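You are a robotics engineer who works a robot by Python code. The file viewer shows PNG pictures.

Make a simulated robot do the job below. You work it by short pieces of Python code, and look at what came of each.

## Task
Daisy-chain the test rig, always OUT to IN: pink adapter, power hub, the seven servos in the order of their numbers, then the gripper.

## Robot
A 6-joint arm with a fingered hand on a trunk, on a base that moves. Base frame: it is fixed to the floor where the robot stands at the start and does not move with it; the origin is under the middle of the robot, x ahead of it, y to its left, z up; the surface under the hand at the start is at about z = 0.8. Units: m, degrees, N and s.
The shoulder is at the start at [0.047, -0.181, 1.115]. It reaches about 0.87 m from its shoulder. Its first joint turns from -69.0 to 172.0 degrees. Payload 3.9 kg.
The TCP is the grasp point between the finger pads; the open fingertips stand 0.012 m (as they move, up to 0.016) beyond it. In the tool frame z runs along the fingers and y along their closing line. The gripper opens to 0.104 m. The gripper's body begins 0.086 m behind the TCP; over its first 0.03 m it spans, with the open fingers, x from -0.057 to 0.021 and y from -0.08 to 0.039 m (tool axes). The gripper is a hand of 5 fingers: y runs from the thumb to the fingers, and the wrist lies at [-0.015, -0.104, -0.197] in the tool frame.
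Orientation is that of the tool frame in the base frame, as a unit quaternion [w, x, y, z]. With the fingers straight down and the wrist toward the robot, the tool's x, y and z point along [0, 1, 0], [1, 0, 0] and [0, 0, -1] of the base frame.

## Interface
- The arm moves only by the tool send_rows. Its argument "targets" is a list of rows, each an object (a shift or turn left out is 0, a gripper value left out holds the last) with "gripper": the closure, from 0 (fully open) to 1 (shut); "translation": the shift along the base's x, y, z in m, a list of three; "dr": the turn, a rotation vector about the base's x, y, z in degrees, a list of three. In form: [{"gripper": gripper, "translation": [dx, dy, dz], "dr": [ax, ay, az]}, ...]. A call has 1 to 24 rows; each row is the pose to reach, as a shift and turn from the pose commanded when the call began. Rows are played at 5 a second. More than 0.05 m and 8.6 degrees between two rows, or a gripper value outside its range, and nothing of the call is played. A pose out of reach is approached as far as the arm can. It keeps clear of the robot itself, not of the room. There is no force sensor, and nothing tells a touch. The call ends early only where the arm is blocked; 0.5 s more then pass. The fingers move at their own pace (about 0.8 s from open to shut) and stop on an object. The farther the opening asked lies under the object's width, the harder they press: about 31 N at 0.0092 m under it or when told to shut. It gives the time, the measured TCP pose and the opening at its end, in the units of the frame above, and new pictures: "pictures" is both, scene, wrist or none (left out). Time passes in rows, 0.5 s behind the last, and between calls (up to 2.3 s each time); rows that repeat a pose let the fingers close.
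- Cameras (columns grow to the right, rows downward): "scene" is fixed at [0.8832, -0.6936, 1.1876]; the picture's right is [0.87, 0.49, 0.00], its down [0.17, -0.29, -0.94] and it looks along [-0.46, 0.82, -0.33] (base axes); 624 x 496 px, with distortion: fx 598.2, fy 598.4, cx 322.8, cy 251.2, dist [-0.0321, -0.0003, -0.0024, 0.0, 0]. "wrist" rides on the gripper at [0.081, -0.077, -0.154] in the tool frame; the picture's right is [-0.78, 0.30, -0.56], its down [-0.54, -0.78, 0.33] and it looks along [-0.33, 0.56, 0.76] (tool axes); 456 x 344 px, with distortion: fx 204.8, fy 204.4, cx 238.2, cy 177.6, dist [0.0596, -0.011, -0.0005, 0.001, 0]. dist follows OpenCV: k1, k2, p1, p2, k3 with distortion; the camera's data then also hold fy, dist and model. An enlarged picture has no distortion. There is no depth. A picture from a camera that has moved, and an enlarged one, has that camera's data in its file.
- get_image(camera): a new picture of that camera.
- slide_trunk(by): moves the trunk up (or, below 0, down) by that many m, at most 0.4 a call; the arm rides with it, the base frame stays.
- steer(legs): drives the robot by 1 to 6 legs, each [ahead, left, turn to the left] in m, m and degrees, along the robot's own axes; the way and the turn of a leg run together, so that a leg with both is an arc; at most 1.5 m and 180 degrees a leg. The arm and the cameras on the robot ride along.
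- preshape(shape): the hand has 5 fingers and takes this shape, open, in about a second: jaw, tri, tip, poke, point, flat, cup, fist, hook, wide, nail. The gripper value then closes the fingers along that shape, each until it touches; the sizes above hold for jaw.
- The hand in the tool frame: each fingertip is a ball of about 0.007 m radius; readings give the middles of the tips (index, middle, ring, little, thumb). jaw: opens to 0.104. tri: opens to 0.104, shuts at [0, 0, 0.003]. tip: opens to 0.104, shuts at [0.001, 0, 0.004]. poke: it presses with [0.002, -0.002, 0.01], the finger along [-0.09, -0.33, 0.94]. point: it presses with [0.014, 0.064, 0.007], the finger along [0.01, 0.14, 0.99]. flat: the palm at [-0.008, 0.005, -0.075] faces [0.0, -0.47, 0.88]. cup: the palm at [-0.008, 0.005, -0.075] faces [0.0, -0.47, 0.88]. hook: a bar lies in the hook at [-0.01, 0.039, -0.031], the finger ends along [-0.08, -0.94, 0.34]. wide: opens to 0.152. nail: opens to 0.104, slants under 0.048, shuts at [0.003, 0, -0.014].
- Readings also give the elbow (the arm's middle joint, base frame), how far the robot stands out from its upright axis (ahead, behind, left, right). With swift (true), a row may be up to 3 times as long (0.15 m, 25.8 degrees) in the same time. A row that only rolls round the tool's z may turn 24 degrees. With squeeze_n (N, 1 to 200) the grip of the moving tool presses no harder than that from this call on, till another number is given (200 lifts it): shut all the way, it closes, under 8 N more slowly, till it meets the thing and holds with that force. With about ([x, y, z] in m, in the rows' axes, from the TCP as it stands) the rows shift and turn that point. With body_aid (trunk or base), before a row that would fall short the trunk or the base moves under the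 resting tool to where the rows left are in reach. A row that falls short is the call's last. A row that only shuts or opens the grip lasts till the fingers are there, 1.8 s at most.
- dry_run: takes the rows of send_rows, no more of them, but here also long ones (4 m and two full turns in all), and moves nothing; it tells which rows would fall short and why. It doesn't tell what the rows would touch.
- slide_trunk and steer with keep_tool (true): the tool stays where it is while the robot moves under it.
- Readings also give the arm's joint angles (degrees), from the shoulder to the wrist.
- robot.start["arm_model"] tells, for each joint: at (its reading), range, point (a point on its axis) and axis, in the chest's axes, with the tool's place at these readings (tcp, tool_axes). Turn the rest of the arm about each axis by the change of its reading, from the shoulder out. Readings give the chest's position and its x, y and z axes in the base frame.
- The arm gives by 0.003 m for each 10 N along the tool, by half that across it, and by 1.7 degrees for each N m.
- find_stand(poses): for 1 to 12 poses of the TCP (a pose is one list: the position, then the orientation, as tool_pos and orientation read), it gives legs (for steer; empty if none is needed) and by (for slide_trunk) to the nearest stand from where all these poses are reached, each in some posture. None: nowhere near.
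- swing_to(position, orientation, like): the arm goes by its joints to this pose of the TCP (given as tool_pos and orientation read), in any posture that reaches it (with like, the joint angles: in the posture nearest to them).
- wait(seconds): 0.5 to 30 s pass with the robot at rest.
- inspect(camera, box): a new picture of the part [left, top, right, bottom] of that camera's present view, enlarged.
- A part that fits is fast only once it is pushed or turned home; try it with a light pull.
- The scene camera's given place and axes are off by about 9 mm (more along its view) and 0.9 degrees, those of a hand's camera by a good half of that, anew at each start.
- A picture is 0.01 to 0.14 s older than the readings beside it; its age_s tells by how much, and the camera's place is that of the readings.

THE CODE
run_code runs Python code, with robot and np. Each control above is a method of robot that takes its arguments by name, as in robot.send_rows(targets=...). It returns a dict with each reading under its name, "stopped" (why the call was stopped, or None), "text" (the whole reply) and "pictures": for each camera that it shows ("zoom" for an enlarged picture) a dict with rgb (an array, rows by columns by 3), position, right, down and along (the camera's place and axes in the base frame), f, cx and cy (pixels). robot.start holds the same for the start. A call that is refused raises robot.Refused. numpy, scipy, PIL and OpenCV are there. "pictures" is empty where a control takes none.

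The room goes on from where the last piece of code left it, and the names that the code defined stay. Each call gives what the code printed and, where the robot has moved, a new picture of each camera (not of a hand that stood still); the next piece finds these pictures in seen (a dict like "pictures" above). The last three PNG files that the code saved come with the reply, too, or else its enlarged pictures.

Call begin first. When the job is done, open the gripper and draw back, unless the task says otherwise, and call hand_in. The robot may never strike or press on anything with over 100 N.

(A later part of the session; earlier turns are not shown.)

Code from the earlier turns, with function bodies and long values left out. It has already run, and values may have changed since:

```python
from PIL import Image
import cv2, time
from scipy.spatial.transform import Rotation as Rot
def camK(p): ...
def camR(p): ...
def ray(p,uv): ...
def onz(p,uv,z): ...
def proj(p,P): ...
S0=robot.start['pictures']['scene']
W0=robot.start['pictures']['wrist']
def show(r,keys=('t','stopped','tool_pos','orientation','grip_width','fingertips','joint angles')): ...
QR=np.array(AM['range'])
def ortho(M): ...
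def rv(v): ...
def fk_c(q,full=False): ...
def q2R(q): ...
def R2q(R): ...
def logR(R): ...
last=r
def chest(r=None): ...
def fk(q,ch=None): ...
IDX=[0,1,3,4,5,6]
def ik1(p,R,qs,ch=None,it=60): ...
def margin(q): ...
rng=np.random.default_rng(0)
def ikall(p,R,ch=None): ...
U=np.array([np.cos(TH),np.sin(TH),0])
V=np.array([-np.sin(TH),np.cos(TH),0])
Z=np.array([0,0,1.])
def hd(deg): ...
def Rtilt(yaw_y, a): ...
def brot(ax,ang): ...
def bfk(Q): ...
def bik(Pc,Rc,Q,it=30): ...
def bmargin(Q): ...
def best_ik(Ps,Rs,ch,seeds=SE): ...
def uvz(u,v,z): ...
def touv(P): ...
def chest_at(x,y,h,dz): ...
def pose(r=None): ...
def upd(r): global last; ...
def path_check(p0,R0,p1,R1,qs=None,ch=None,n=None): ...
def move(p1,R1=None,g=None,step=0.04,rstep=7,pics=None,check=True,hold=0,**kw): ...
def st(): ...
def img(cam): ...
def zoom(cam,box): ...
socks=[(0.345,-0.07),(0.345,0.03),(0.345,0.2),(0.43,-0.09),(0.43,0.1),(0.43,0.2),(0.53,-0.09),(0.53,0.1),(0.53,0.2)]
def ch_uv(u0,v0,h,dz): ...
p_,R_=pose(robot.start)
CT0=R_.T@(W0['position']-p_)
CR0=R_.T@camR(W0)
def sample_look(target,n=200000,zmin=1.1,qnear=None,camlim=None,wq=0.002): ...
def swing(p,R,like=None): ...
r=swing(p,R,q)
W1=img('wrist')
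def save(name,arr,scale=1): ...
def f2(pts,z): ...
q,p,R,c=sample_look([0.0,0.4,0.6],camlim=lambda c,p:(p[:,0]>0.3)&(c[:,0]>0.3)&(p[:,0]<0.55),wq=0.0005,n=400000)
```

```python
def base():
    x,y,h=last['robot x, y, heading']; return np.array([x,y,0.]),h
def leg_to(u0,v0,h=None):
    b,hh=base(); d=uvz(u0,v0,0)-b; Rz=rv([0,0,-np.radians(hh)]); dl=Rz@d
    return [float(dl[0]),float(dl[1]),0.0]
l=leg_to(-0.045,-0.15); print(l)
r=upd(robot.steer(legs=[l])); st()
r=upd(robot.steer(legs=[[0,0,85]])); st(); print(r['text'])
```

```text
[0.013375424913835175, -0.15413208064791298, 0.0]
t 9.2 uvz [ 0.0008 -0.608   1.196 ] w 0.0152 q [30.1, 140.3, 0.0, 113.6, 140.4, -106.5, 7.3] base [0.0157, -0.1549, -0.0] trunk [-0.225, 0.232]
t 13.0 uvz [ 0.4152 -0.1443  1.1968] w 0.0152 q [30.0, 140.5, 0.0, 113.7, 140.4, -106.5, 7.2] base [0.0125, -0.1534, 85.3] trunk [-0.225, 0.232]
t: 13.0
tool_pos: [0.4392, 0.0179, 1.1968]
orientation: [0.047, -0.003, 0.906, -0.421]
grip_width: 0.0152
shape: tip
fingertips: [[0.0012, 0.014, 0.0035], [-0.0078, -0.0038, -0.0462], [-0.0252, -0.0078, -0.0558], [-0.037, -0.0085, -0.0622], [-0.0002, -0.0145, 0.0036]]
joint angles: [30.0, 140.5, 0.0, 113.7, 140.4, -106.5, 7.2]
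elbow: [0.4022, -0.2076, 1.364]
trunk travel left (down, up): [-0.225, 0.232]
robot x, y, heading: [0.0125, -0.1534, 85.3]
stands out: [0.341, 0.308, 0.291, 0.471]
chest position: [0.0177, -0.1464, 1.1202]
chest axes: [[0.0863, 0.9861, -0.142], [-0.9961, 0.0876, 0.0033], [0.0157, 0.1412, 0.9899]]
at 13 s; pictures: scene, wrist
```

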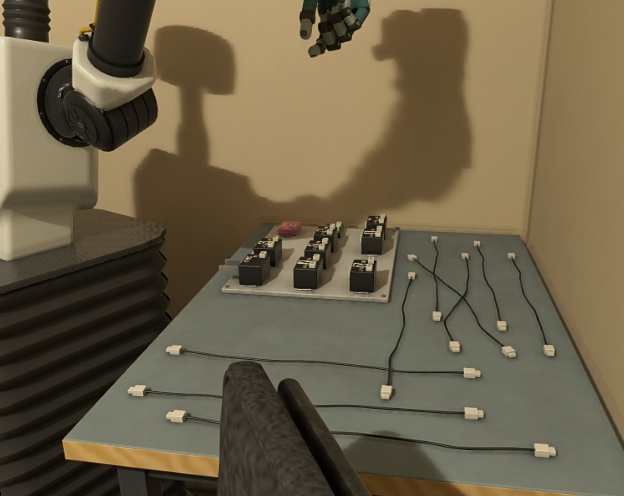

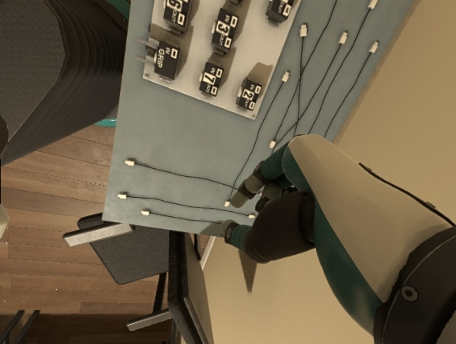

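```python
def all_ik(p,R,ch,seeds=None):
    seeds=SE2 if seeds is None else seeds
    cp,cR=ch; s=len(seeds)
    Q,e=bik(np.tile((np.array(p)-cp)@cR,(s,1)),np.tile(cR.T@R,(s,1,1)),seeds,40)
    out=[]
    for q,ee in zip(Q,e):
        if ee<1e-3 and not any(np.abs(q-o).max()<3 for o in out): out.append(q)
    return sorted(out,key=lambda q:-margin(q))
SE2=np.array([[a,b,0,90,c,d,e] for a,b in((0,120),(0,70),(30,30)) for c in (-120,-40,40,120) for d in (-60,60) for e in (-90,0,90)],float)
cp,cR=chest()
for dz in (0,0.1,0.2):
  ch=(cp+[0,0,dz],cR); print('dz',dz)
  for nm,p,R in (('ins mid',uvz(.42,.05,.865),Rtilt(111.5,-45)),('ins near',uvz(.33,-.07,.865),Rtilt(111.5,-45)),('ins far',uvz(.53,.1,.865),Rtilt(111.5,-45)),('pick +u',uvz(.65,0.0,.8),Rtilt(111.5,45)),('pick +u right',uvz(.5,-0.25,.8),Rtilt(111.5,45)),('pick -v',uvz(.6,-0.2,.8),Rtilt(21.5,45)),('pick +v',uvz(.6,0.15,.8),Rtilt(201.5,45)),('down',uvz(.62,0.0,.8),Rtilt(111.5,0))):
    print('  ',nm,[q[IDX].astype(int).tolist() for q in all_ik(p,R,ch)])
```

```text
dz 0
   ins mid [[-19, 86, 91, -29, 58, 136], [-7, 76, 88, -44, 65, 145]]
   ins near []
   ins far [[37, 54, 73, 104, -95, -12], [41, 50, 46, -84, 100, 143], [-56, 121, 65, 26, 72, 103], [-58, 134, 51, -144, -80, -64]]
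   pick +u []
   pick +u right []
   pick -v []
   pick +v [[56, 44, 21, -101, 104, 8], [49, 44, 53, 89, -104, -143]]
   down []
dz 0.1
   ins mid [[0, 67, 98, 120, -63, -18], [3, 55, 76, -65, 75, 142], [-56, 110, 92, 22, 48, 89], [-57, 128, 80, -143, -58, -83]]
   ins near []
   ins far [[37, 46, 60, 95, -94, -25], [42, 44, 30, -91, 96, 128]]
   pick +u [[-16, 55, 96, 1, -23, 3], [-59, 122, 101, 153, 45, -78], [-61, 108, 85, -52, -34, 117]]
   pick +u right []
   pick -v [[-10, 46, 98, -6, -100, 54], [-61, 111, 108, 44, -75, 113], [-64, 127, 88, -115, 61, -80], [-9, 68, 96, -164, 98, -123]]
   pick +v []
   down [[4, 62, 60, -77, 55, 110], [-1, 67, 86, 91, -48, -40], [-58, 107, 80, 35, 25, 50], [-61, 122, 65, -145, -35, -111]]
dz 0.2
   ins mid [[6, 48, 84, 104, -73, -26], [9, 42, 58, -76, 79, 130]]
   ins near [[-32, 57, 87, -48, 55, 118], [-35, 76, 104, 143, -41, -52]]
   ins far []
   pick +u [[-4, 46, 65, -99, 6, 91], [-4, 37, 79, 7, -15, -23]]
   pick +u right [[-64, 63, 85, -99, -39, 119]]
   pick -v [[-1, 32, 76, -20, -85, 53]]
   pick +v []
   down [[11, 49, 68, 80, -54, -55], [15, 48, 40, -84, 55, 94]]
at 13 s; pictures: none, as the robot has not moved
```

```python
def chest_local(r=None):
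    r=r or last; x,y,h=r['robot x, y, heading']; Rz=rv([0,0,np.radians(h)]); cp,cR=chest(r)
    return Rz.T@(cp-[x,y,0]),Rz.T@cR
print(chest_local(),last['trunk travel left (down, up)'])
r=upd(robot.slide_trunk(by=0.1)); st(); print(chest_local(),last['trunk travel left (down, up)'])
def hires(cam,box,mag=6):
    # undistorted sharp mosaic of box (pixels of the ordinary picture)
    Wd,Hd=(456,344) if cam=='wrist' else (624,496)
    l,t,rr,b=box; l=max(l,0);t=max(t,0);rr=min(rr,Wd);b=min(b,Hd)
    tw,th=Wd/mag,Hd/mag
    nx=max(1,int(np.ceil((rr-l-tw)/(tw*0.85)))+1); ny=max(1,int(np.ceil((b-t-th)/(th*0.85)))+1)
    xs=np.linspace(l,rr-tw,nx) if nx>1 else [min(max((l+rr-tw)/2,0),Wd-tw)]
    ys=np.linspace(t,b-th,ny) if ny>1 else [min(max((t+b-th)/2,0),Hd-th)]
    tiles=[zoom(cam,[x,y,x+tw,y+th]) for y in ys for x in xs]
    if len(tiles)==1:
        o=dict(tiles[0])
    else:
        f=np.median([p['f'] for p in tiles])
        ex=np.array([[(0-p['cx'])/p['f'],(0-p['cy'])/p['f'],(p['rgb'].shape[1]-1-p['cx'])/p['f'],(p['rgb'].shape[0]-1-p['cy'])/p['f']] for p in tiles])*f
        x0,y0=ex[:,0].min(),ex[:,1].min(); Wo=int(ex[:,2].max()-x0); Ho=int(ex[:,3].max()-y0)
        acc=np.zeros((Ho,Wo,3),np.float32); ws=np.zeros((Ho,Wo),np.float32)
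        for p in tiles:
            s=f/p['f']; M=np.array([[s,0,-s*p['cx']-x0],[0,s,-s*p['cy']-y0]])
            h,w=p['rgb'].shape[:2]; wt=np.minimum(np.minimum(np.arange(w),w-1-np.arange(w))[None,:],np.minimum(np.arange(h),h-1-np.arange(h))[:,None]).astype(np.float32)
            wt=cv2.warpAffine(wt,M,(Wo,Ho)); acc+=cv2.warpAffine(p['rgb'].astype(np.float32),M,(Wo,Ho),flags=cv2.INTER_CUBIC,borderMode=cv2.BORDER_REPLICATE)*wt[...,None]; ws+=wt
        o=dict(tiles[0]); o.update(rgb=np.clip(acc/np.maximum(ws,1e-6)[...,None],0,255).astype(np.uint8),f=f,cx=-x0,cy=-y0)
    o['tool']=pose(); o['cam']=cam
    return o
t=time.time(); H=hires('wrist',[120,0,320,130],5); print(time.time()-t,H['rgb'].shape,H['f']); save('a',H['rgb'])
```

```text
(array([ 0.0074, -0.0046,  1.1202]), array([[ 0.9899,  0.0057,  0.142 ],
       [-0.0052,  1.    , -0.0041],
       [-0.142 ,  0.0033,  0.9899]])) [-0.225, 0.232]
t 14.8 uvz [ 0.4169 -0.1454  1.2962] w 0.0152 q [18.8, 143.1, 0.0, 111.0, 141.0, -102.3, 5.0] base [0.0125, -0.1534, 85.2] trunk [-0.325, 0.132]
(array([-0.0179, -0.0056,  1.2211]), array([[ 0.9989,  0.0048,  0.0477],
       [-0.0046,  1.    , -0.0038],
       [-0.0477,  0.0036,  0.9989]])) [-0.325, 0.132]
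5.111207008361816 (639, 1001, 3) 1043.4
at 15 s; pictures: scene, wrist, a.png
```

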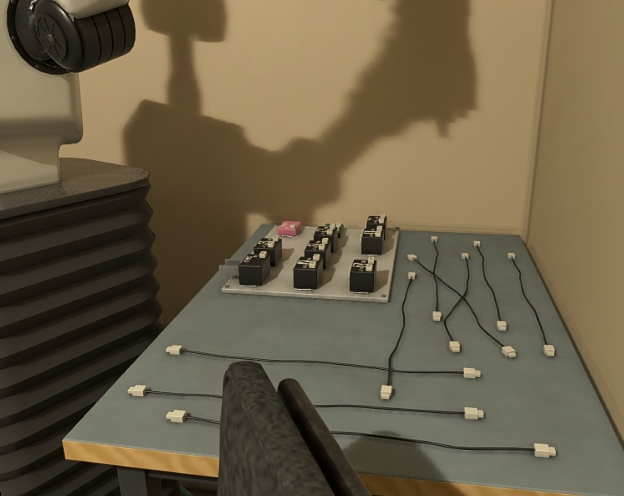

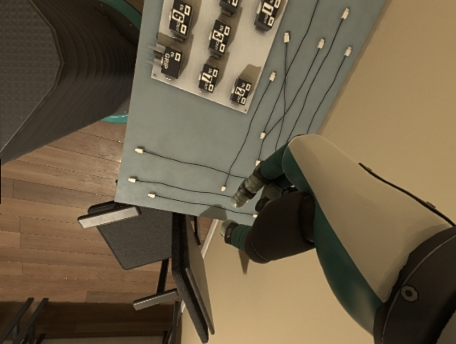

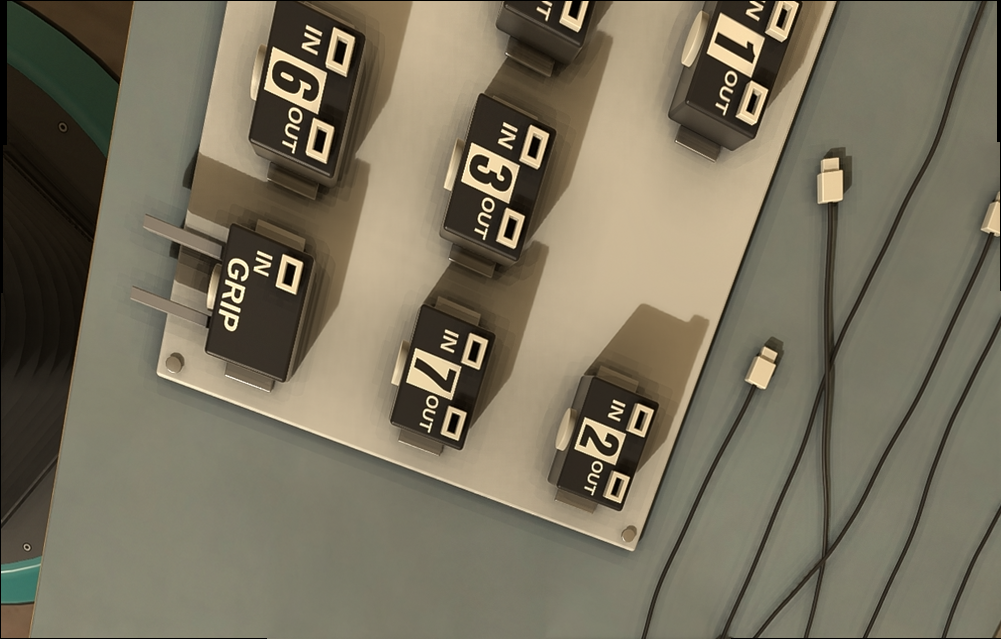

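```python
CHT=[(0.0,np.array([0.0074,-0.0046,1.1202]),8.16),(0.1,np.array([-0.0179,-0.0056,1.2211]),2.73)]
r=upd(robot.slide_trunk(by=0.05)); st(); print(chest_local(),last['trunk travel left (down, up)'])
r=upd(robot.slide_trunk(by=0.05)); st(); print(chest_local(),last['trunk travel left (down, up)'])
ch=chest()
for p in (uvz(.45,.0,1.0),uvz(.45,.1,1.0),uvz(.45,.1,0.95),uvz(.55,.0,1.0)):
    for a in (-45,0):
        print(touv(p),a,[q[IDX].astype(int).tolist() for q in all_ik(p,Rtilt(111.5,a),ch)])
```

```text
t 16.1 uvz [ 0.4161 -0.1454  1.3461] w 0.0152 q [15.5, 144.1, 0.0, 110.0, 141.4, -101.2, 4.2] base [0.0125, -0.1534, 85.2] trunk [-0.375, 0.082]
(array([-0.0263, -0.0059,  1.2704]), array([[ 0.9998,  0.0048,  0.0196],
       [-0.0048,  1.    , -0.0038],
       [-0.0196,  0.0037,  0.9998]])) [-0.375, 0.082]
t 17.4 uvz [ 0.4161 -0.1451  1.3951] w 0.0152 q [13.6, 144.3, 0.0, 109.9, 141.4, -100.3, 4.2] base [0.0125, -0.1534, 85.2] trunk [-0.425, 0.032]
(array([-0.0308, -0.0056,  1.3215]), array([[ 1.    ,  0.0048,  0.0032],
       [-0.0048,  1.    , -0.0037],
       [-0.0032,  0.0037,  1.    ]])) [-0.425, 0.032]
[0.45 0.   1.  ] -45 [[-4, 71, 90, 125, -70, -22], [0, 59, 68, -62, 82, 140], [-60, 107, 83, 14, 57, 97], [-61, 124, 73, -151, -64, -76]]
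[0.45 0.   1.  ] 0 []
[0.45 0.1  1.  ] -45 [[19, 46, 82, 98, -86, -10], [23, 43, 56, -85, 90, 145]]
[0.45 0.1  1.  ] 0 [[5, 44, 118, 53, -77, -4], [-46, 116, 111, 14, -3, 81], [-47, 116, 106, -7, 0, 104], [7, 55, 96, -110, 67, 157], [-45, 139, 115, 144, 9, -27], [-47, 139, 99, -136, -9, -105]]
[0.45 0.1  0.95] -45 [[20, 42, 75, 94, -86, -17], [23, 40, 48, -87, 89, 138]]
[0.45 0.1  0.95] 0 [[3, 39, 113, 49, -74, -10], [5, 50, 92, -113, 63, 152], [-58, 139, 92, -113, -14, -129], [-56, 141, 112, 135, 18, -18]]
[0.55 0.   1.  ] -45 [[28, 54, 55, 102, -99, -30], [34, 51, 25, -89, 103, 123]]
[0.55 0.   1.  ] 0 []
at 17 s; pictures: scene, wrist
```

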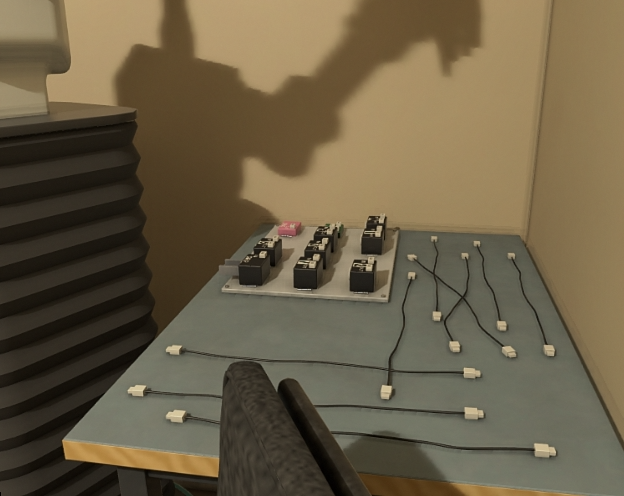

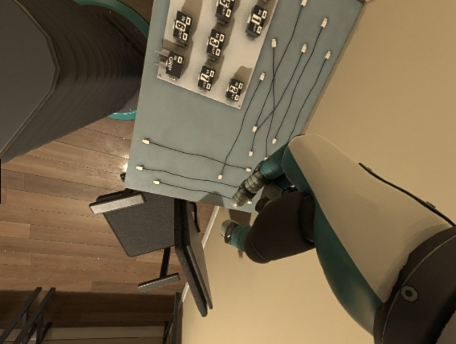

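```python
CHT+=[(0.15,np.array([-0.0263,-0.0059,1.2704]),1.12),(0.2,np.array([-0.0308,-0.0056,1.3215]),0.18)]
RI=Rtilt(111.5,-45)
qA=np.array([10,55,0,85,110,-78,-15.])
p=uvz(.46,.03,1.02); q,e=ik1(p,RI,qA); print(q,e)
r=swing(p,RI,q); st()
H=hires('wrist',[60,20,340,300],3); save('a',H['rgb']); print(H['rgb'].shape)
```

```text
[  6.0838  64.3651   0.      88.542  117.258  -77.6623 -15.6836] 0.0
t 21.1 uvz [0.4591 0.0297 1.0201] w 0.0152 q [4.9, 65.4, 0.0, 89.9, 118.2, -76.2, -15.5] base [0.0125, -0.1534, 85.2] trunk [-0.425, 0.032]
(839, 834, 3)
at 21 s; pictures: scene, wrist, a.png
```

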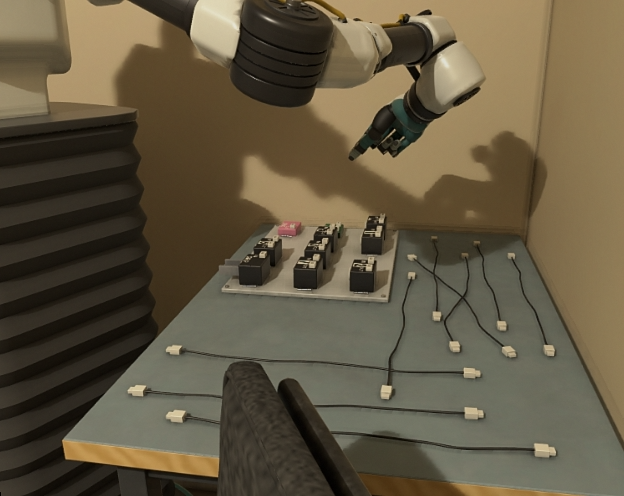

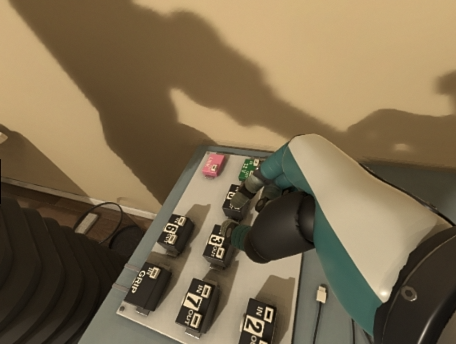

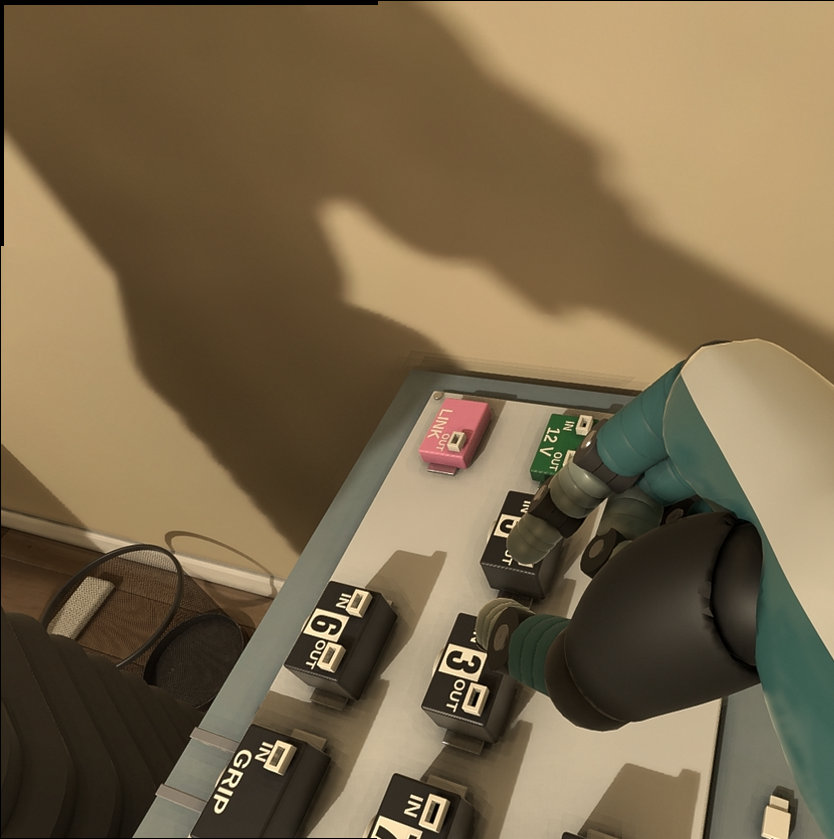

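```python
def arm_pts(q,ch=None):
    cp,cR=ch or chest(); p,R,pts,_=fk_c(q,True); p=cp+cR@p; R=cR@R
    return dict(tcp=p,elbow=cp+cR@pts[3],fore=cp+cR@pts[4],w6=cp+cR@pts[5],w7=cp+cR@pts[6],cam=p+R@CT0)
def board_vis(p,R,pts):
    c=dict(W0); Rc=R@CR0; c.update(position=p+R@CT0,right=Rc[:,0],down=Rc[:,1],along=Rc[:,2])
    dc=(pts-c['position'])@Rc; uv=proj(c,pts)
    return uv,(dc[:,2]>0.05)&(uv[:,0]>5)&(uv[:,0]<450)&(uv[:,1]>5)&(uv[:,1]<340)&~((uv[:,0]>215)&(uv[:,1]>130)&~((uv[:,1]>270)&(uv[:,0]<310)))
BP=np.array([uvz(a,b,0.845) for a,b in socks])
views=[]
ch=chest()
for yaw,a in ((111.5,-45),(111.5,-20),(111.5,0),(90,-50),(75,-30),(60,0),(140,-30),(140,0),(111.5,20),(160,10),(40,-30)):
    R=Rtilt(yaw,a); cand=np.array([uvz(u,v,z) for u in np.arange(.38,.68,.04) for v in np.arange(-.2,.17,.04) for z in (0.93,0.97,1.01)])
    Q,m=best_ik(cand,[R]*len(cand),ch,seeds=np.array([[5,50,0,85,60,-60,-10.]]))
    best=None
    for p,q,mm in zip(cand,Q,m):
        if mm<10 or q[5]>-15 or q[1]>85: continue
        A=arm_pts(q); T=touv(np.array(list(A.values())))
        if T[:,0].max()>0.72 or T[:,1].max()>0.2 or T[1:5,2].min()<1.02: continue
        uv,ok=board_vis(p,R,BP); d=np.linalg.norm(BP-A['cam'],axis=1)
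        s=(ok/d**0.7).sum()
        if best is None or s>best[0]: best=(s,p,q,ok.sum())
    if best: print(yaw,a,touv(best[1]),best[2][IDX].round(),best[3]); views.append((best[1],R,best[2]))
    else: print(yaw,a,None)
```

```text
111.5 -45 [ 0.54 -0.04  0.93] [ 22.  54.  49. 103. -97. -41.] 8
111.5 -20 [ 0.58 -0.08  0.93] [ -7.  72.  74. 116. -66. -49.] 9
111.5 0 [0.54 0.   0.93] [-19.  74. 104.  81. -39. -19.] 7
90 -50 [ 0.54 -0.04  0.97] [ -9.  72.  71. 138. -65. -29.] 7
75 -30 [0.54 0.   0.93] [-30.  83.  99. 111. -18.   3.] 7
60 0 [0.42 0.   0.93] [-20.  31. 130.   4. -79.  44.] 7
140 -30 [ 0.5  -0.04  0.93] [  16.   52.   71.   96. -102.  -53.] 6
140 0 [ 0.62 -0.08  0.93] [  6.  66.  69. 102. -78. -79.] 9
111.5 20 [0.5  0.   0.93] [-36.  71. 119.  23. -34.  19.] 7
160 10 [0.58 0.16 0.93] [ 48.  30.  45.  58. -91. -97.] 7
40 -30 [0.46 0.   0.93] [-50.  73. 119. -13. -36. 136.] 7
at 21 s; pictures: none, as the robot has not moved
```

```python
def nomcam(p,R,CT=None,CR=None):
    CT=CT0 if CT is None else CT; CR=CR0 if CR is None else CR
    c={k:W0[k] for k in ('f','fy','cx','cy','dist')}; Rc=R@CR; c.update(position=p+R@CT,right=Rc[:,0],down=Rc[:,1],along=Rc[:,2]); return c
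def shot_pts(P,mag=4,pad=12,cam='wrist'):
    c=nomcam(*pose()) if cam=='wrist' else S0
    uv=proj(c,P); return hires(cam,[uv[:,0].min()-pad,uv[:,1].min()-pad,uv[:,0].max()+pad,uv[:,1].max()+pad],mag)
CAL=[]
def goto(p,R,q=None):
    p0,R0=pose(); c=path_check(p0,R0,p,R)
    if c[0] and c[1]<20 and c[3]>3: return move(p,R,check=False)
    print('swing'); return swing(p,R,q)
for i in (0,3,1,2,5,4,6,7):
    p,R,q=views[i]
    if i in (5,): continue
    goto(p+[0,0,0.01],R,q); st()
    uv,ok=board_vis(*pose(),BP)
    H=shot_pts(BP[ok],4,25); CAL.append(H); print(H['rgb'].shape)
save('a',CAL[0]['rgb']); save('b',CAL[2]['rgb'])
```

```text
t 22.5 uvz [ 0.5421 -0.0371  0.9403] w 0.0152 q [20.1, 55.2, 0.0, 53.3, 105.6, -96.0, -38.6] base [0.0125, -0.1534, 85.2] trunk [-0.425, 0.032]
(885, 851, 3)
t 23.8 uvz [ 0.5387 -0.0423  0.9782] w 0.0152 q [-13.3, 76.7, 0.0, 73.2, 144.2, -62.5, -30.8] base [0.0125, -0.1534, 85.2] trunk [-0.425, 0.032]
(821, 726, 3)
t 25.4 uvz [ 0.5792 -0.0798  0.9397] w 0.0152 q [-10.6, 76.4, 0.0, 76.4, 121.3, -63.0, -48.8] base [0.0125, -0.1534, 85.2] trunk [-0.425, 0.032]
(891, 995, 3)
swing
t 27.0 uvz [0.54   0.0011 0.9404] w 0.0152 q [-25.0, 82.4, 0.0, 106.6, 84.5, -31.9, -15.1] base [0.0125, -0.1534, 85.2] trunk [-0.425, 0.032]
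(1279, 1013, 3)
t 29.0 uvz [ 0.54   -0.      0.9404] w 0.0152 q [-36.2, 94.4, 0.0, 97.1, 143.2, -13.0, -19.8] base [0.0125, -0.1534, 85.2] trunk [-0.425, 0.032]
(926, 988, 3)
t 31.3 uvz [ 0.4983 -0.0405  0.9402] w 0.0152 q [14.2, 54.5, 0.0, 74.3, 98.5, -101.5, -50.9] base [0.0125, -0.1534, 85.2] trunk [-0.425, 0.032]
(946, 678, 3)
t 32.8 uvz [ 0.6216 -0.0806  0.9393] w 0.0152 q [3.9, 68.5, 0.0, 71.4, 103.8, -76.9, -77.5] base [0.0125, -0.1534, 85.2] trunk [-0.425, 0.032]
(754, 995, 3)
at 33 s; pictures: scene, wrist, a.png, b.png
```

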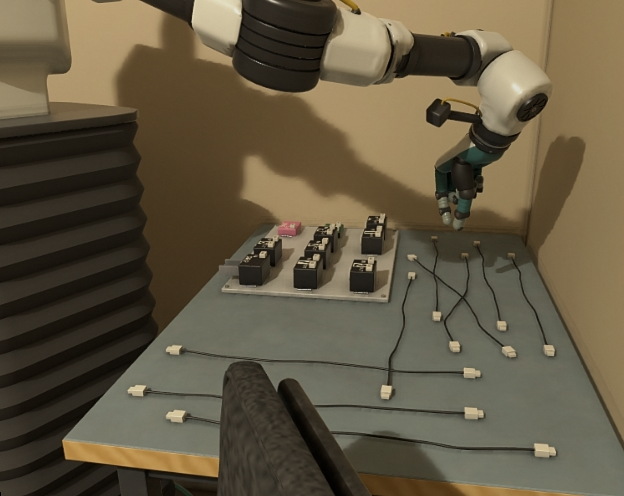

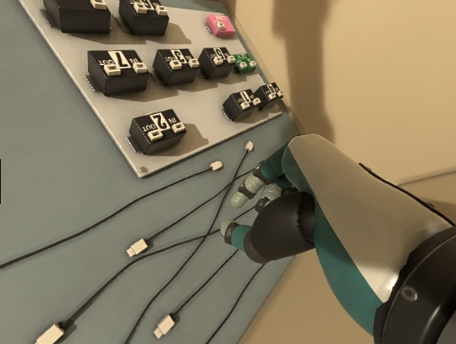

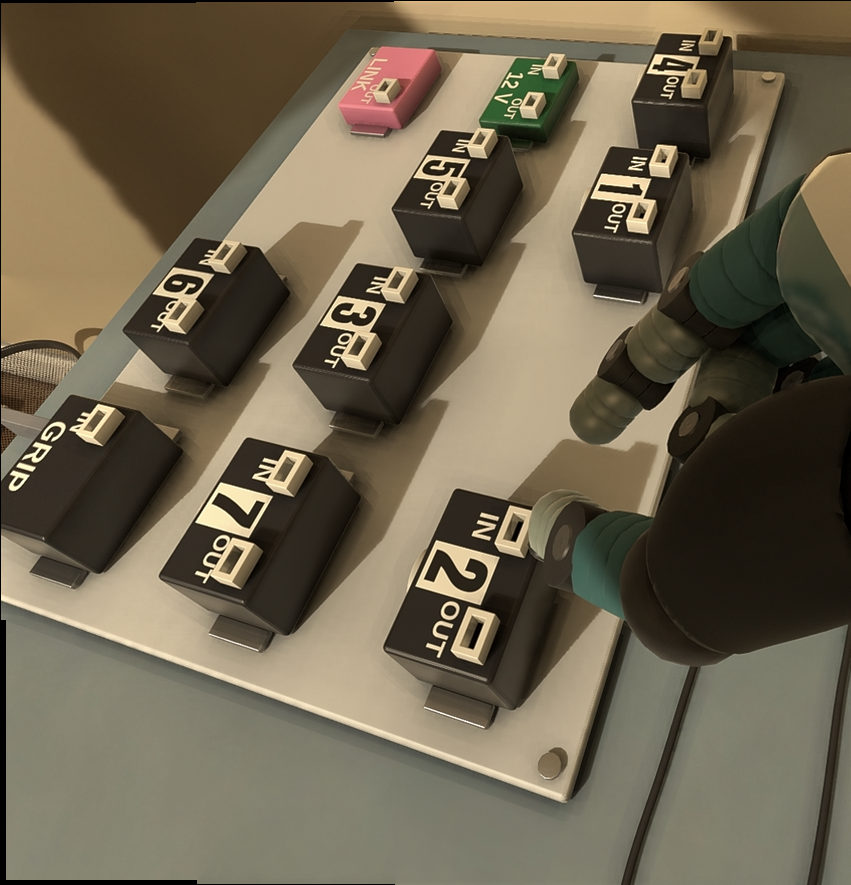

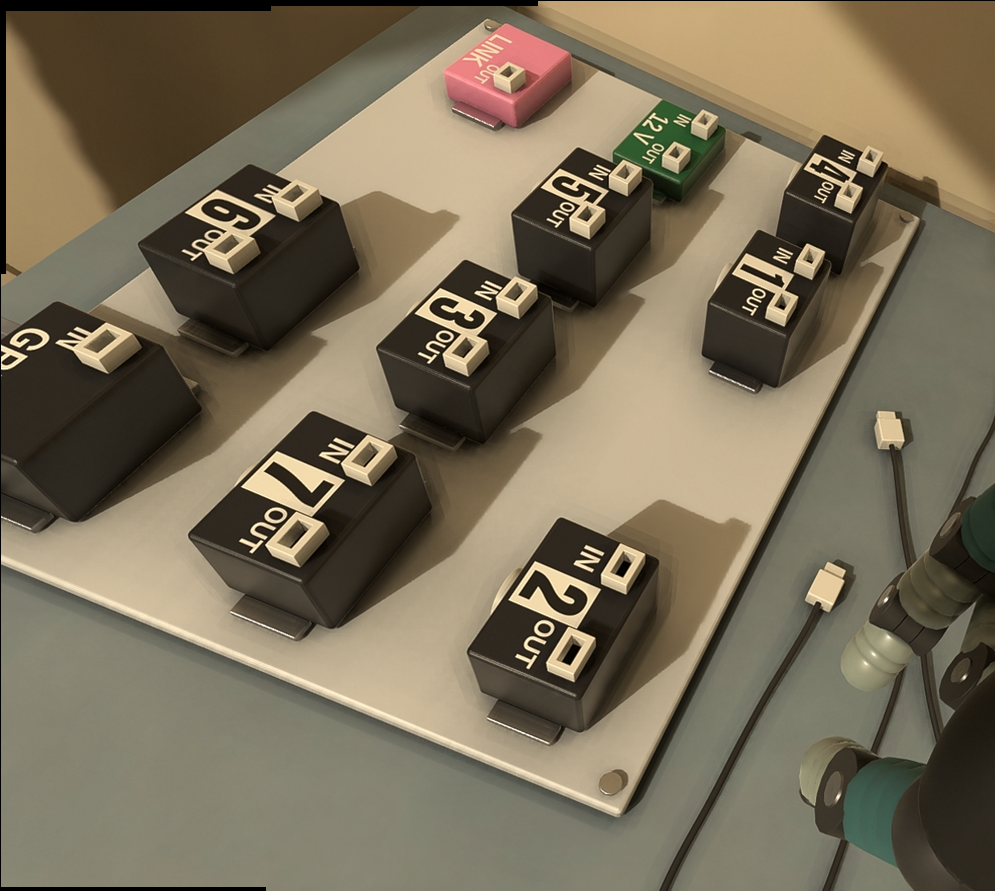

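```python
def tri(obs):
    A=np.zeros((3,3)); b=np.zeros(3); L=[]
    for p,uv in obs:
        v=ray(p,[uv])[0]; o=np.array(p['position']); M=np.eye(3)-np.outer(v,v); A+=M; b+=M@o; L.append((M,o))
    X=np.linalg.solve(A,b); return X,[float(np.linalg.norm(M@(X-o)).round(4)) for M,o in L]
for a,b in (((476,631),(572,656)),((289,467),(369,461)),((388,87),(510,72)),((553,62),(706,120)),((550,762),(612,781)),((440,541),(549,561))):
    X,e=tri([(CAL[0],a),(CAL[2],b)]); print(touv(X),e)
def rect(p,c,half,res,z,ax=None):
    # top view round c=(u,v): picture right = -v ... up = +u
    hu,hv=half if hasattr(half,'__len__') else (half,half)
    us=c[0]+hu-np.arange(int(2*hu/res))*res; vs=c[1]+hv-np.arange(int(2*hv/res))*res
    uu,vv=np.meshgrid(us,vs,indexing='ij'); P=uu[...,None]*U+vv[...,None]*V+z*Z
    Pc=(P-p['position'])@camR(p)
    if 'dist' in p: m=proj(p,P.reshape(-1,3)).reshape(P.shape[0],P.shape[1],2)
    else: m=np.stack([p['f']*Pc[...,0]/Pc[...,2]+p['cx'],p['f']*Pc[...,1]/Pc[...,2]+p['cy']],-1)
    m=m.astype(np.float32); m[Pc[...,2]<0.01]=-10
    return cv2.remap(p['rgb'],m[...,0],m[...,1],cv2.INTER_CUBIC)
def tile(ims,n):
    h=max(i.shape[0] for i in ims); w=max(i.shape[1] for i in ims)
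    out=np.zeros((h*((len(ims)+n-1)//n),w*n,3),np.uint8)
    for k,i in enumerate(ims): out[(k//n)*h:(k//n)*h+i.shape[0],(k%n)*w:(k%n)*w+i.shape[1]]=i
    return out
save('a',tile([rect(p,(0.405,0.05),(0.14,0.2),0.0008,0.835) for p in CAL[:6]],2))
for p in CAL:
    tp,tR=p['tool']; print(tR.T@(p['position']-tp), np.degrees(logR((tR@CR0).T@camR(p))))
```

```text
[ 0.489  -0.0551  0.8405] [0.001, 0.001]
[ 0.39   -0.0153  0.8383] [0.0011, 0.0011]
[0.2932 0.2451 0.8194] [0.0011, 0.0011]
[0.3978 0.267  0.8274] [0.0005, 0.0005]
[ 0.5159 -0.0798  0.8054] [0.0002, 0.0002]
[ 0.47   -0.0332  0.8542] [0.0001, 0.0001]
[ 0.0803 -0.0775 -0.1528] [ 0.1196 -0.1686 -0.1158]
[ 0.0804 -0.0777 -0.1543] [-0.1884 -0.2745  0.0062]
[ 0.081  -0.0782 -0.1549] [-0.0248 -0.2495  0.0161]
[ 0.0809 -0.0776 -0.1542] [-0.1301 -0.2123  0.1854]
[ 0.08   -0.077  -0.1525] [ 0.1397 -0.1162  0.1389]
[ 0.0801 -0.0779 -0.1525] [-0.0654 -0.2187 -0.1102]
[ 0.0806 -0.0783 -0.1528] [ 0.2452 -0.2434  0.1384]
at 33 s; pictures: a.png
```

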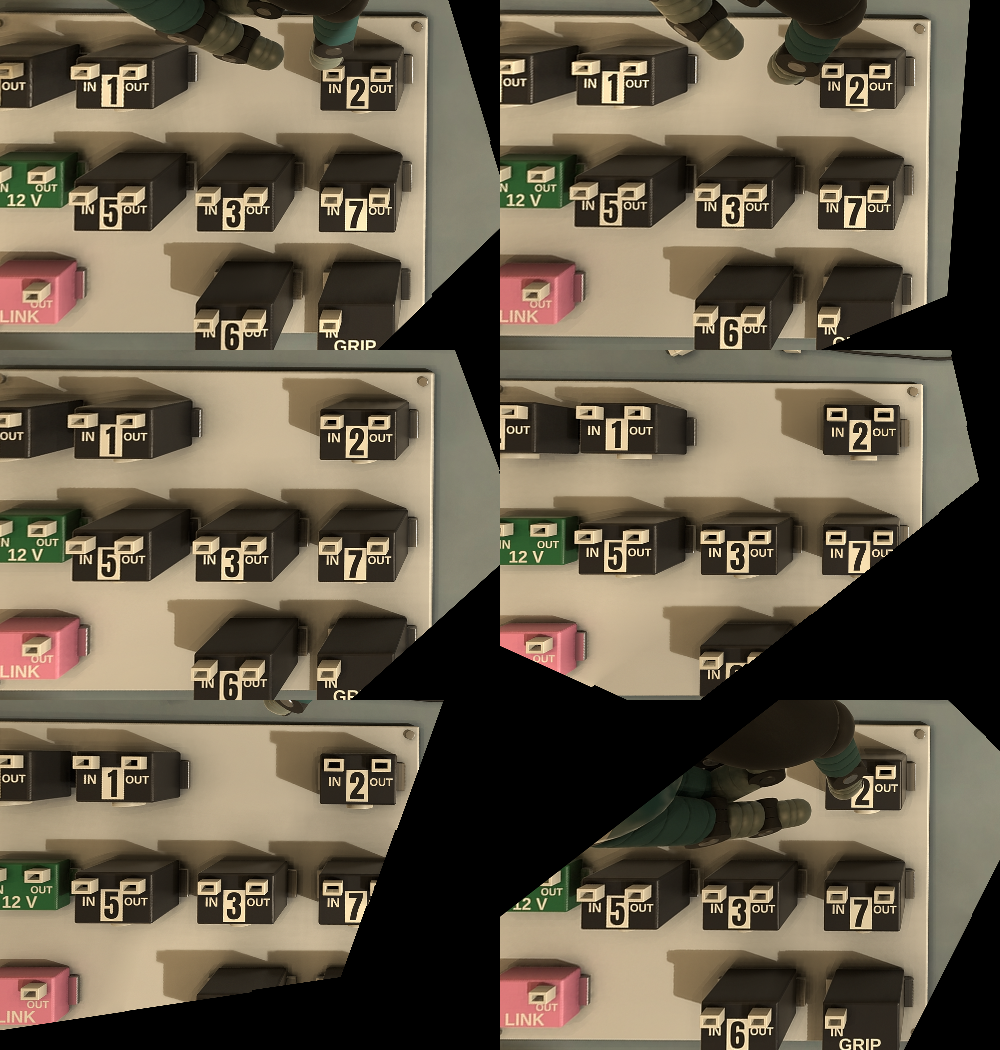

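```python
def camtool(c,CT=None,CR=None):
    R=camR(c)@CRn.T; return c['position']-R@CTn,R
CTn=np.array([0.0805,-0.0777,-0.1535]); CRn=CR0@Rot.from_rotvec(np.radians([0,-0.21,0])).as_matrix()
print(last['tool_pos'],last['orientation'])
for k in range(2):
    c=img('wrist'); print(c['position'],c['along'],camtool(c)[0])
    r=upd(robot.wait(seconds=0.5)); print(r['t'],r['tool_pos'],r['orientation'],r['joint angles'])
p,R=pose()
for d in (0.01,-0.01,0.002,0.0):
    r=upd(robot.send_rows(targets=[{'translation':[0,0,d]}],pictures='wrist')); c=r['pictures']['wrist']
    print('mv',d,r['t'],np.array(r['tool_pos'])-p,r['orientation'],camtool(c)[0]-p)
    for k in range(2):
        c=zoom('wrist',[100,100,200,175]); print('   zoom',camtool(c)[0]-p,c['along'])
    for k in range(2):
        r=upd(robot.wait(seconds=0.5)); c=img('wrist'); print('   wait',r['t'],np.array(r['tool_pos'])-p,r['orientation'],camtool(c)[0]-p,c['along'])
save('a',np.zeros((8,8,3),np.uint8))
```

```text
[0.6079, 0.1528, 0.9393] [0.003, -0.421, 0.907, -0.005]
[0.6142 0.0417 1.0929] [-0.2056  0.6083 -0.7667] [0.6075 0.1523 0.9387]
33.3 [0.608, 0.1523, 0.9394] [0.002, -0.421, 0.907, -0.005] [3.8, 68.6, 0.0, 71.4, 103.9, -76.9, -77.5]
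[0.6143 0.0414 1.0931] [-0.2055  0.6073 -0.7675] [0.6076 0.1518 0.9387]
33.8 [0.6078, 0.1524, 0.9394] [0.002, -0.421, 0.907, -0.005] [3.8, 68.6, 0.0, 71.4, 103.9, -76.9, -77.4]
mv 0.01 34.5 [0.0013 0.0002 0.0088] [0.002, -0.421, 0.907, -0.005] [-0.0001 -0.0004  0.0098]
   zoom [-0.0001 -0.0004  0.0098] [-0.2051  0.6073 -0.7675]
   zoom [-0.0001 -0.0004  0.0098] [-0.2051  0.6073 -0.7675]
   wait 35.0 [0.0013 0.0003 0.0086] [0.002, -0.421, 0.907, -0.005] [-0.0001 -0.0003  0.0096] [-0.2053  0.6071 -0.7676]
   wait 35.5 [0.0013 0.0004 0.0086] [0.002, -0.421, 0.907, -0.005] [-0.0001 -0.0002  0.0095] [-0.2054  0.6071 -0.7676]
mv -0.01 36.1 [ 0.0006 -0.0001 -0.0025] [0.002, -0.421, 0.907, -0.005] [-0.0008 -0.0006 -0.0017]
   zoom [-0.0008 -0.0006 -0.0017] [-0.2067  0.6066 -0.7676]
   zoom [-0.0008 -0.0006 -0.0017] [-0.2067  0.6066 -0.7676]
   wait 36.6 [ 0.0005 -0.0002 -0.0024] [0.002, -0.421, 0.907, -0.005] [-0.0009 -0.0007 -0.0016] [-0.206   0.6067 -0.7677]
   wait 37.1 [ 0.0006 -0.0002 -0.0024] [0.002, -0.421, 0.907, -0.005] [-0.0008 -0.0007 -0.0016] [-0.2059  0.6066 -0.7678]
mv 0.002 37.7 [0.001  0.0005 0.0001] [0.002, -0.421, 0.907, -0.005] [-0.0012 -0.0006  0.0012]
   zoom [-0.0012 -0.0006  0.0012] [-0.2048  0.6089 -0.7664]
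   zoom [-0.0012 -0.0006  0.0012] [-0.2048  0.6089 -0.7664]
   wait 38.2 [0.001  0.0004 0.    ] [0.002, -0.421, 0.907, -0.005] [-0.0012 -0.0006  0.0011] [-0.2052  0.6089 -0.7663]
   wait 38.7 [0.001  0.0004 0.0001] [0.002, -0.421, 0.907, -0.005] [-0.0012 -0.0006  0.0012] [-0.2052  0.609  -0.7662]
mv 0.0 39.0 [0.001  0.0005 0.0001] [0.002, -0.421, 0.907, -0.005] [-0.0012 -0.0006  0.0012]
   zoom [-0.0012 -0.0006  0.0012] [-0.2052  0.609  -0.7662]
   zoom [-0.0012 -0.0006  0.0012] [-0.2052  0.609  -0.7662]
   wait 39.5 [0.001  0.0004 0.    ] [0.002, -0.421, 0.907, -0.005] [-0.0012 -0.0006  0.0011] [-0.2052  0.609  -0.7662]
   wait 40.0 [0.001  0.0004 0.    ] [0.002, -0.421, 0.907, -0.005] [-0.0012 -0.0006  0.0011] [-0.2052  0.6089 -0.7662]
at 40 s; pictures: scene, wrist, a.png
```

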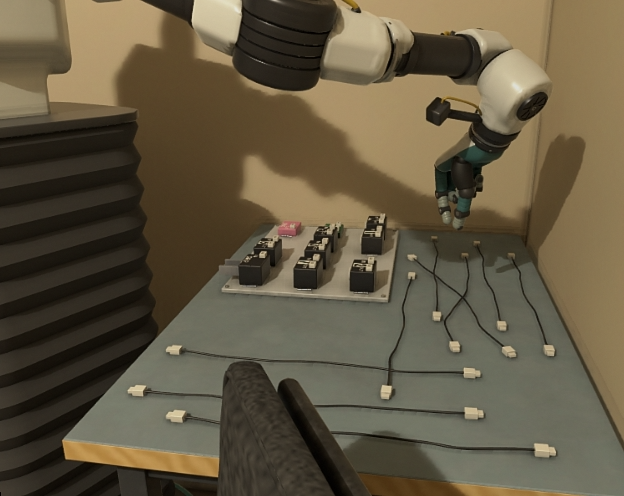

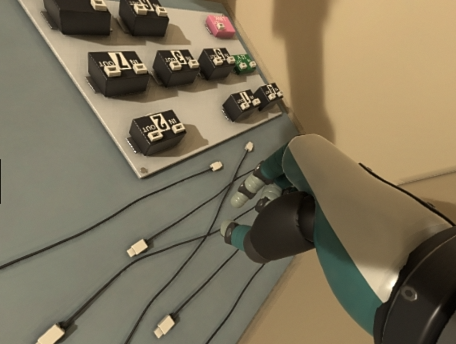

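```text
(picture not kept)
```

```python
DEV={'LINK':(0.287,0.245),'HUB':(0.39,0.25),'4':(0.48,0.245),'1':(0.48,0.16),'5':(0.382,0.16),'3':(0.381,0.06),'6':(0.283,0.06),'G':(0.283,-0.036),'7':(0.38,-0.036),'2':(0.478,-0.038)}
DP=np.array([uvz(a,b,0.835) for a,b in DEV.values()])
vs=[(uvz(.58,.12,.93),Rtilt(111.5,-10)),(uvz(.55,.18,.92),Rtilt(111.5,-20)),(uvz(.44,.2,.92),Rtilt(100,-25)),(uvz(.38,.2,.92),Rtilt(100,-20)),(uvz(.38,.1,.92),Rtilt(111.5,-25)),(uvz(.38,.03,.92),Rtilt(111.5,-35))]
p0,R0=pose(); qq=last['joint angles']
for p,R in vs:
    c=path_check(p0,R0,p,R,qq); print(c); 
    if c[0]: p0,R0,qq=p,R,c[2]; print(touv(np.array(list(arm_pts(qq).values()))).round(2).tolist())
```

```text
(True, np.float64(7.020459592298451), array([ 29.8742,  38.3266,   0.    ,  68.5832,  63.5689, -78.7047, -36.3943]), np.float64(35.7632116048177))
[[0.58, 0.12, 0.93], [0.38, -0.18, 1.11], [0.45, -0.11, 1.11], [0.63, 0.02, 1.12], [0.62, 0.05, 1.08], [0.53, 0.04, 1.09]]
(True, np.float64(8.182735586516692), array([ 43.9796,  29.543 ,   0.    ,  48.4877,  59.8216, -81.6136, -39.9322]), np.float64(33.38642880290401))
[[0.55, 0.18, 0.92], [0.37, -0.1, 1.14], [0.45, -0.04, 1.12], [0.63, 0.08, 1.1], [0.62, 0.11, 1.06], [0.53, 0.1, 1.09]]
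(True, np.float64(13.300492249905261), array([ 21.8005,  24.851 ,   0.    ,  86.0174,  54.9473, -76.6919,  -7.0522]), np.float64(34.37012387465202))
[[0.44, 0.2, 0.92], [0.31, -0.16, 1.05], [0.37, -0.08, 1.06], [0.51, 0.08, 1.09], [0.5, 0.11, 1.05], [0.42, 0.13, 1.09]]
(True, np.float64(7.511201225194782), array([ 15.1116,  16.7728,   0.    ,  99.6941,  41.2683, -79.84  ,  -2.2704]), np.float64(35.159993741631325))
[[0.38, 0.2, 0.92], [0.26, -0.17, 1.02], [0.31, -0.08, 1.04], [0.44, 0.08, 1.1], [0.43, 0.12, 1.06], [0.34, 0.13, 1.09]]
(True, np.float64(7.577439052868627), array([  1.7889,  38.5372,   0.    , 107.5697,  70.5106, -73.5908,  -7.2108]), np.float64(35.49990954751735))
[[0.38, 0.1, 0.92], [0.33, -0.28, 1.06], [0.37, -0.19, 1.07], [0.48, -0.0, 1.09], [0.46, 0.03, 1.05], [0.37, 0.02, 1.09]]
(True, np.float64(10.009063618082138), array([-11.4604,  57.7443,   0.    , 106.8635,  98.2269, -58.959 , -13.4169]), np.float64(36.01709884036168))
[[0.38, 0.03, 0.92], [0.37, -0.35, 1.14], [0.42, -0.26, 1.12], [0.51, -0.07, 1.07], [0.48, -0.04, 1.04], [0.4, -0.05, 1.09]]
at 40 s; pictures: none, as the robot has not moved
```

```python
for p,R in vs:
    r=move(p,R,hold=1); st()
    uv,ok=board_vis(*pose(),DP)
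    H=shot_pts(DP[ok],4,30); CAL.append(H); print(H['rgb'].shape)
save('a',tile([rect(p,(0.39,0.11),(0.14,0.2),0.0008,0.835) for p in CAL[7:]],2))
```

```text
t 41.9 uvz [0.5778 0.1217 0.9316] w 0.0152 q [28.8, 38.8, 0.0, 71.0, 64.0, -78.7, -35.1] base [0.0125, -0.1534, 85.2] trunk [-0.425, 0.032]
(738, 799, 3)
t 43.0 uvz [0.5528 0.1807 0.9195] w 0.0152 q [43.6, 29.7, 0.0, 49.4, 60.0, -81.6, -39.7] base [0.0125, -0.1535, 85.2] trunk [-0.425, 0.032]
(706, 793, 3)
t 44.3 uvz [0.4388 0.1985 0.9166] w 0.0152 q [21.0, 25.1, 0.0, 87.0, 55.0, -76.7, -6.5] base [0.0125, -0.1534, 85.2] trunk [-0.425, 0.032]
(612, 806, 3)
t 45.4 uvz [0.3807 0.2004 0.922 ] w 0.0152 q [14.8, 16.9, 0.0, 100.7, 40.9, -80.3, -1.6] base [0.0125, -0.1534, 85.2] trunk [-0.425, 0.032]
(623, 797, 3)
t 47.4 uvz [0.3798 0.0974 0.9205] w 0.0152 q [1.1, 39.4, 0.0, 108.5, 71.1, -72.9, -6.9] base [0.0125, -0.1534, 85.2] trunk [-0.425, 0.032]
(780, 557, 3)
t 48.3 uvz [0.3793 0.0298 0.9193] w 0.0152 q [-12.3, 58.6, 0.0, 107.9, 98.2, -57.6, -12.9] base [0.0126, -0.1535, 85.2] trunk [-0.425, 0.032]
(977, 587, 3)
at 48 s; pictures: scene, wrist, a.png
```

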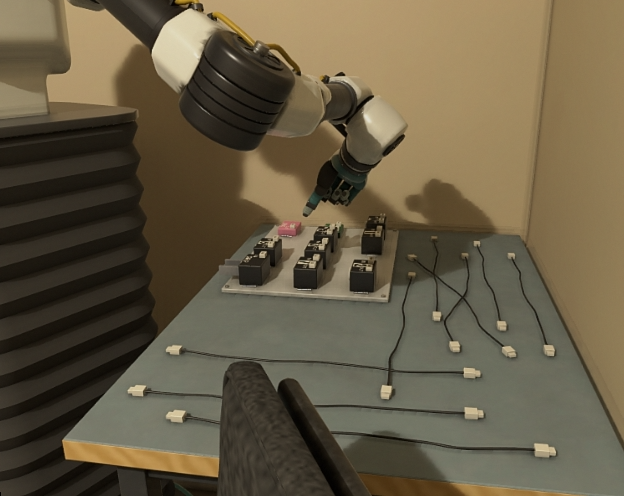

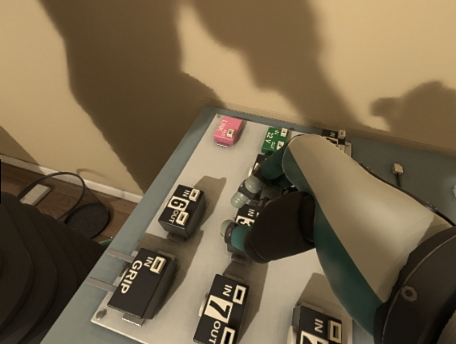

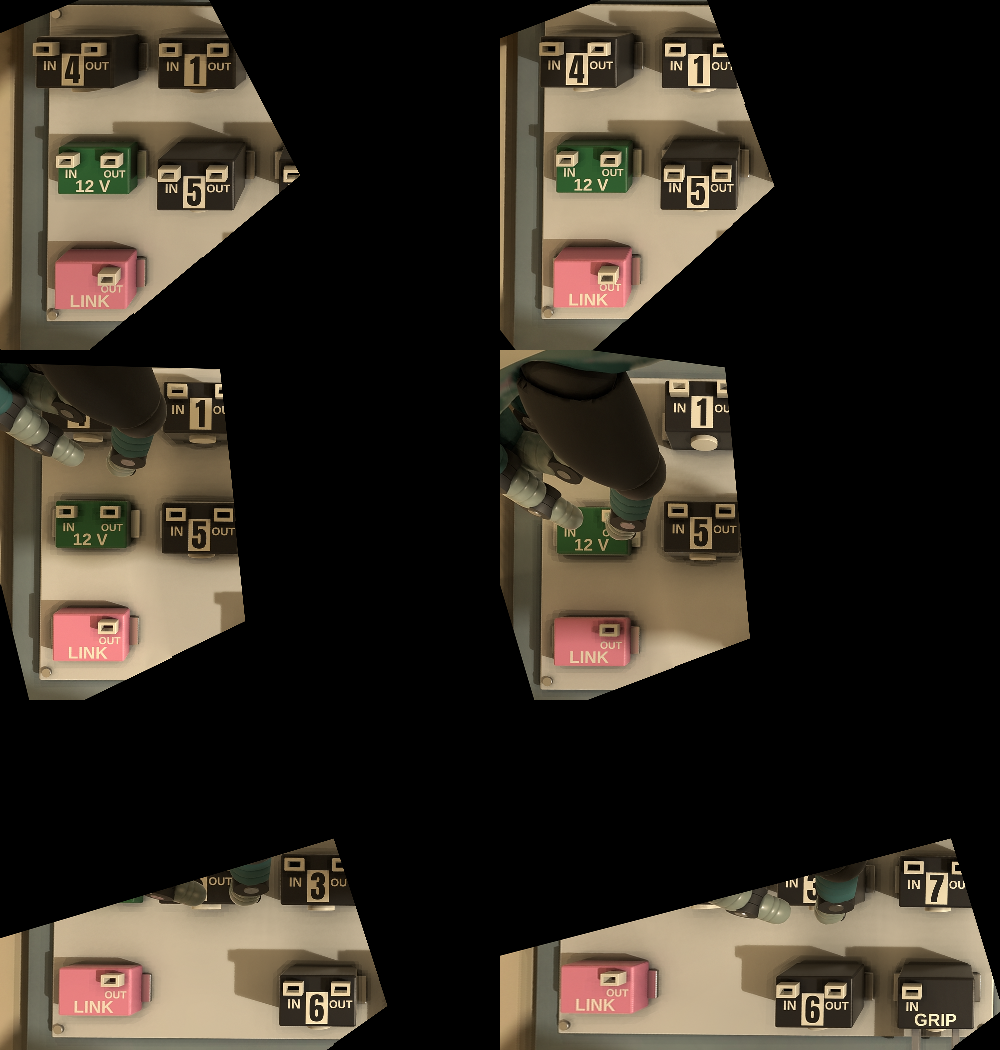

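```python
ZT={k:0.835 for k in DEV}; ZT['LINK']=0.816; ZT['HUB']=0.816
REFV={'LINK':10,'HUB':9,'4':8,'1':10,'5':10,'3':4,'6':12,'G':12,'7':12,'2':4}
REFV['1']=7; REFV['7']=5
ims=[]
for k,c in DEV.items():
    im=rect(CAL[REFV[k]],c,(0.028,0.04),0.0002,ZT[k]); ims.append(im)
save('a',tile(ims,3))
```

```text
at 48 s; pictures: a.png
```

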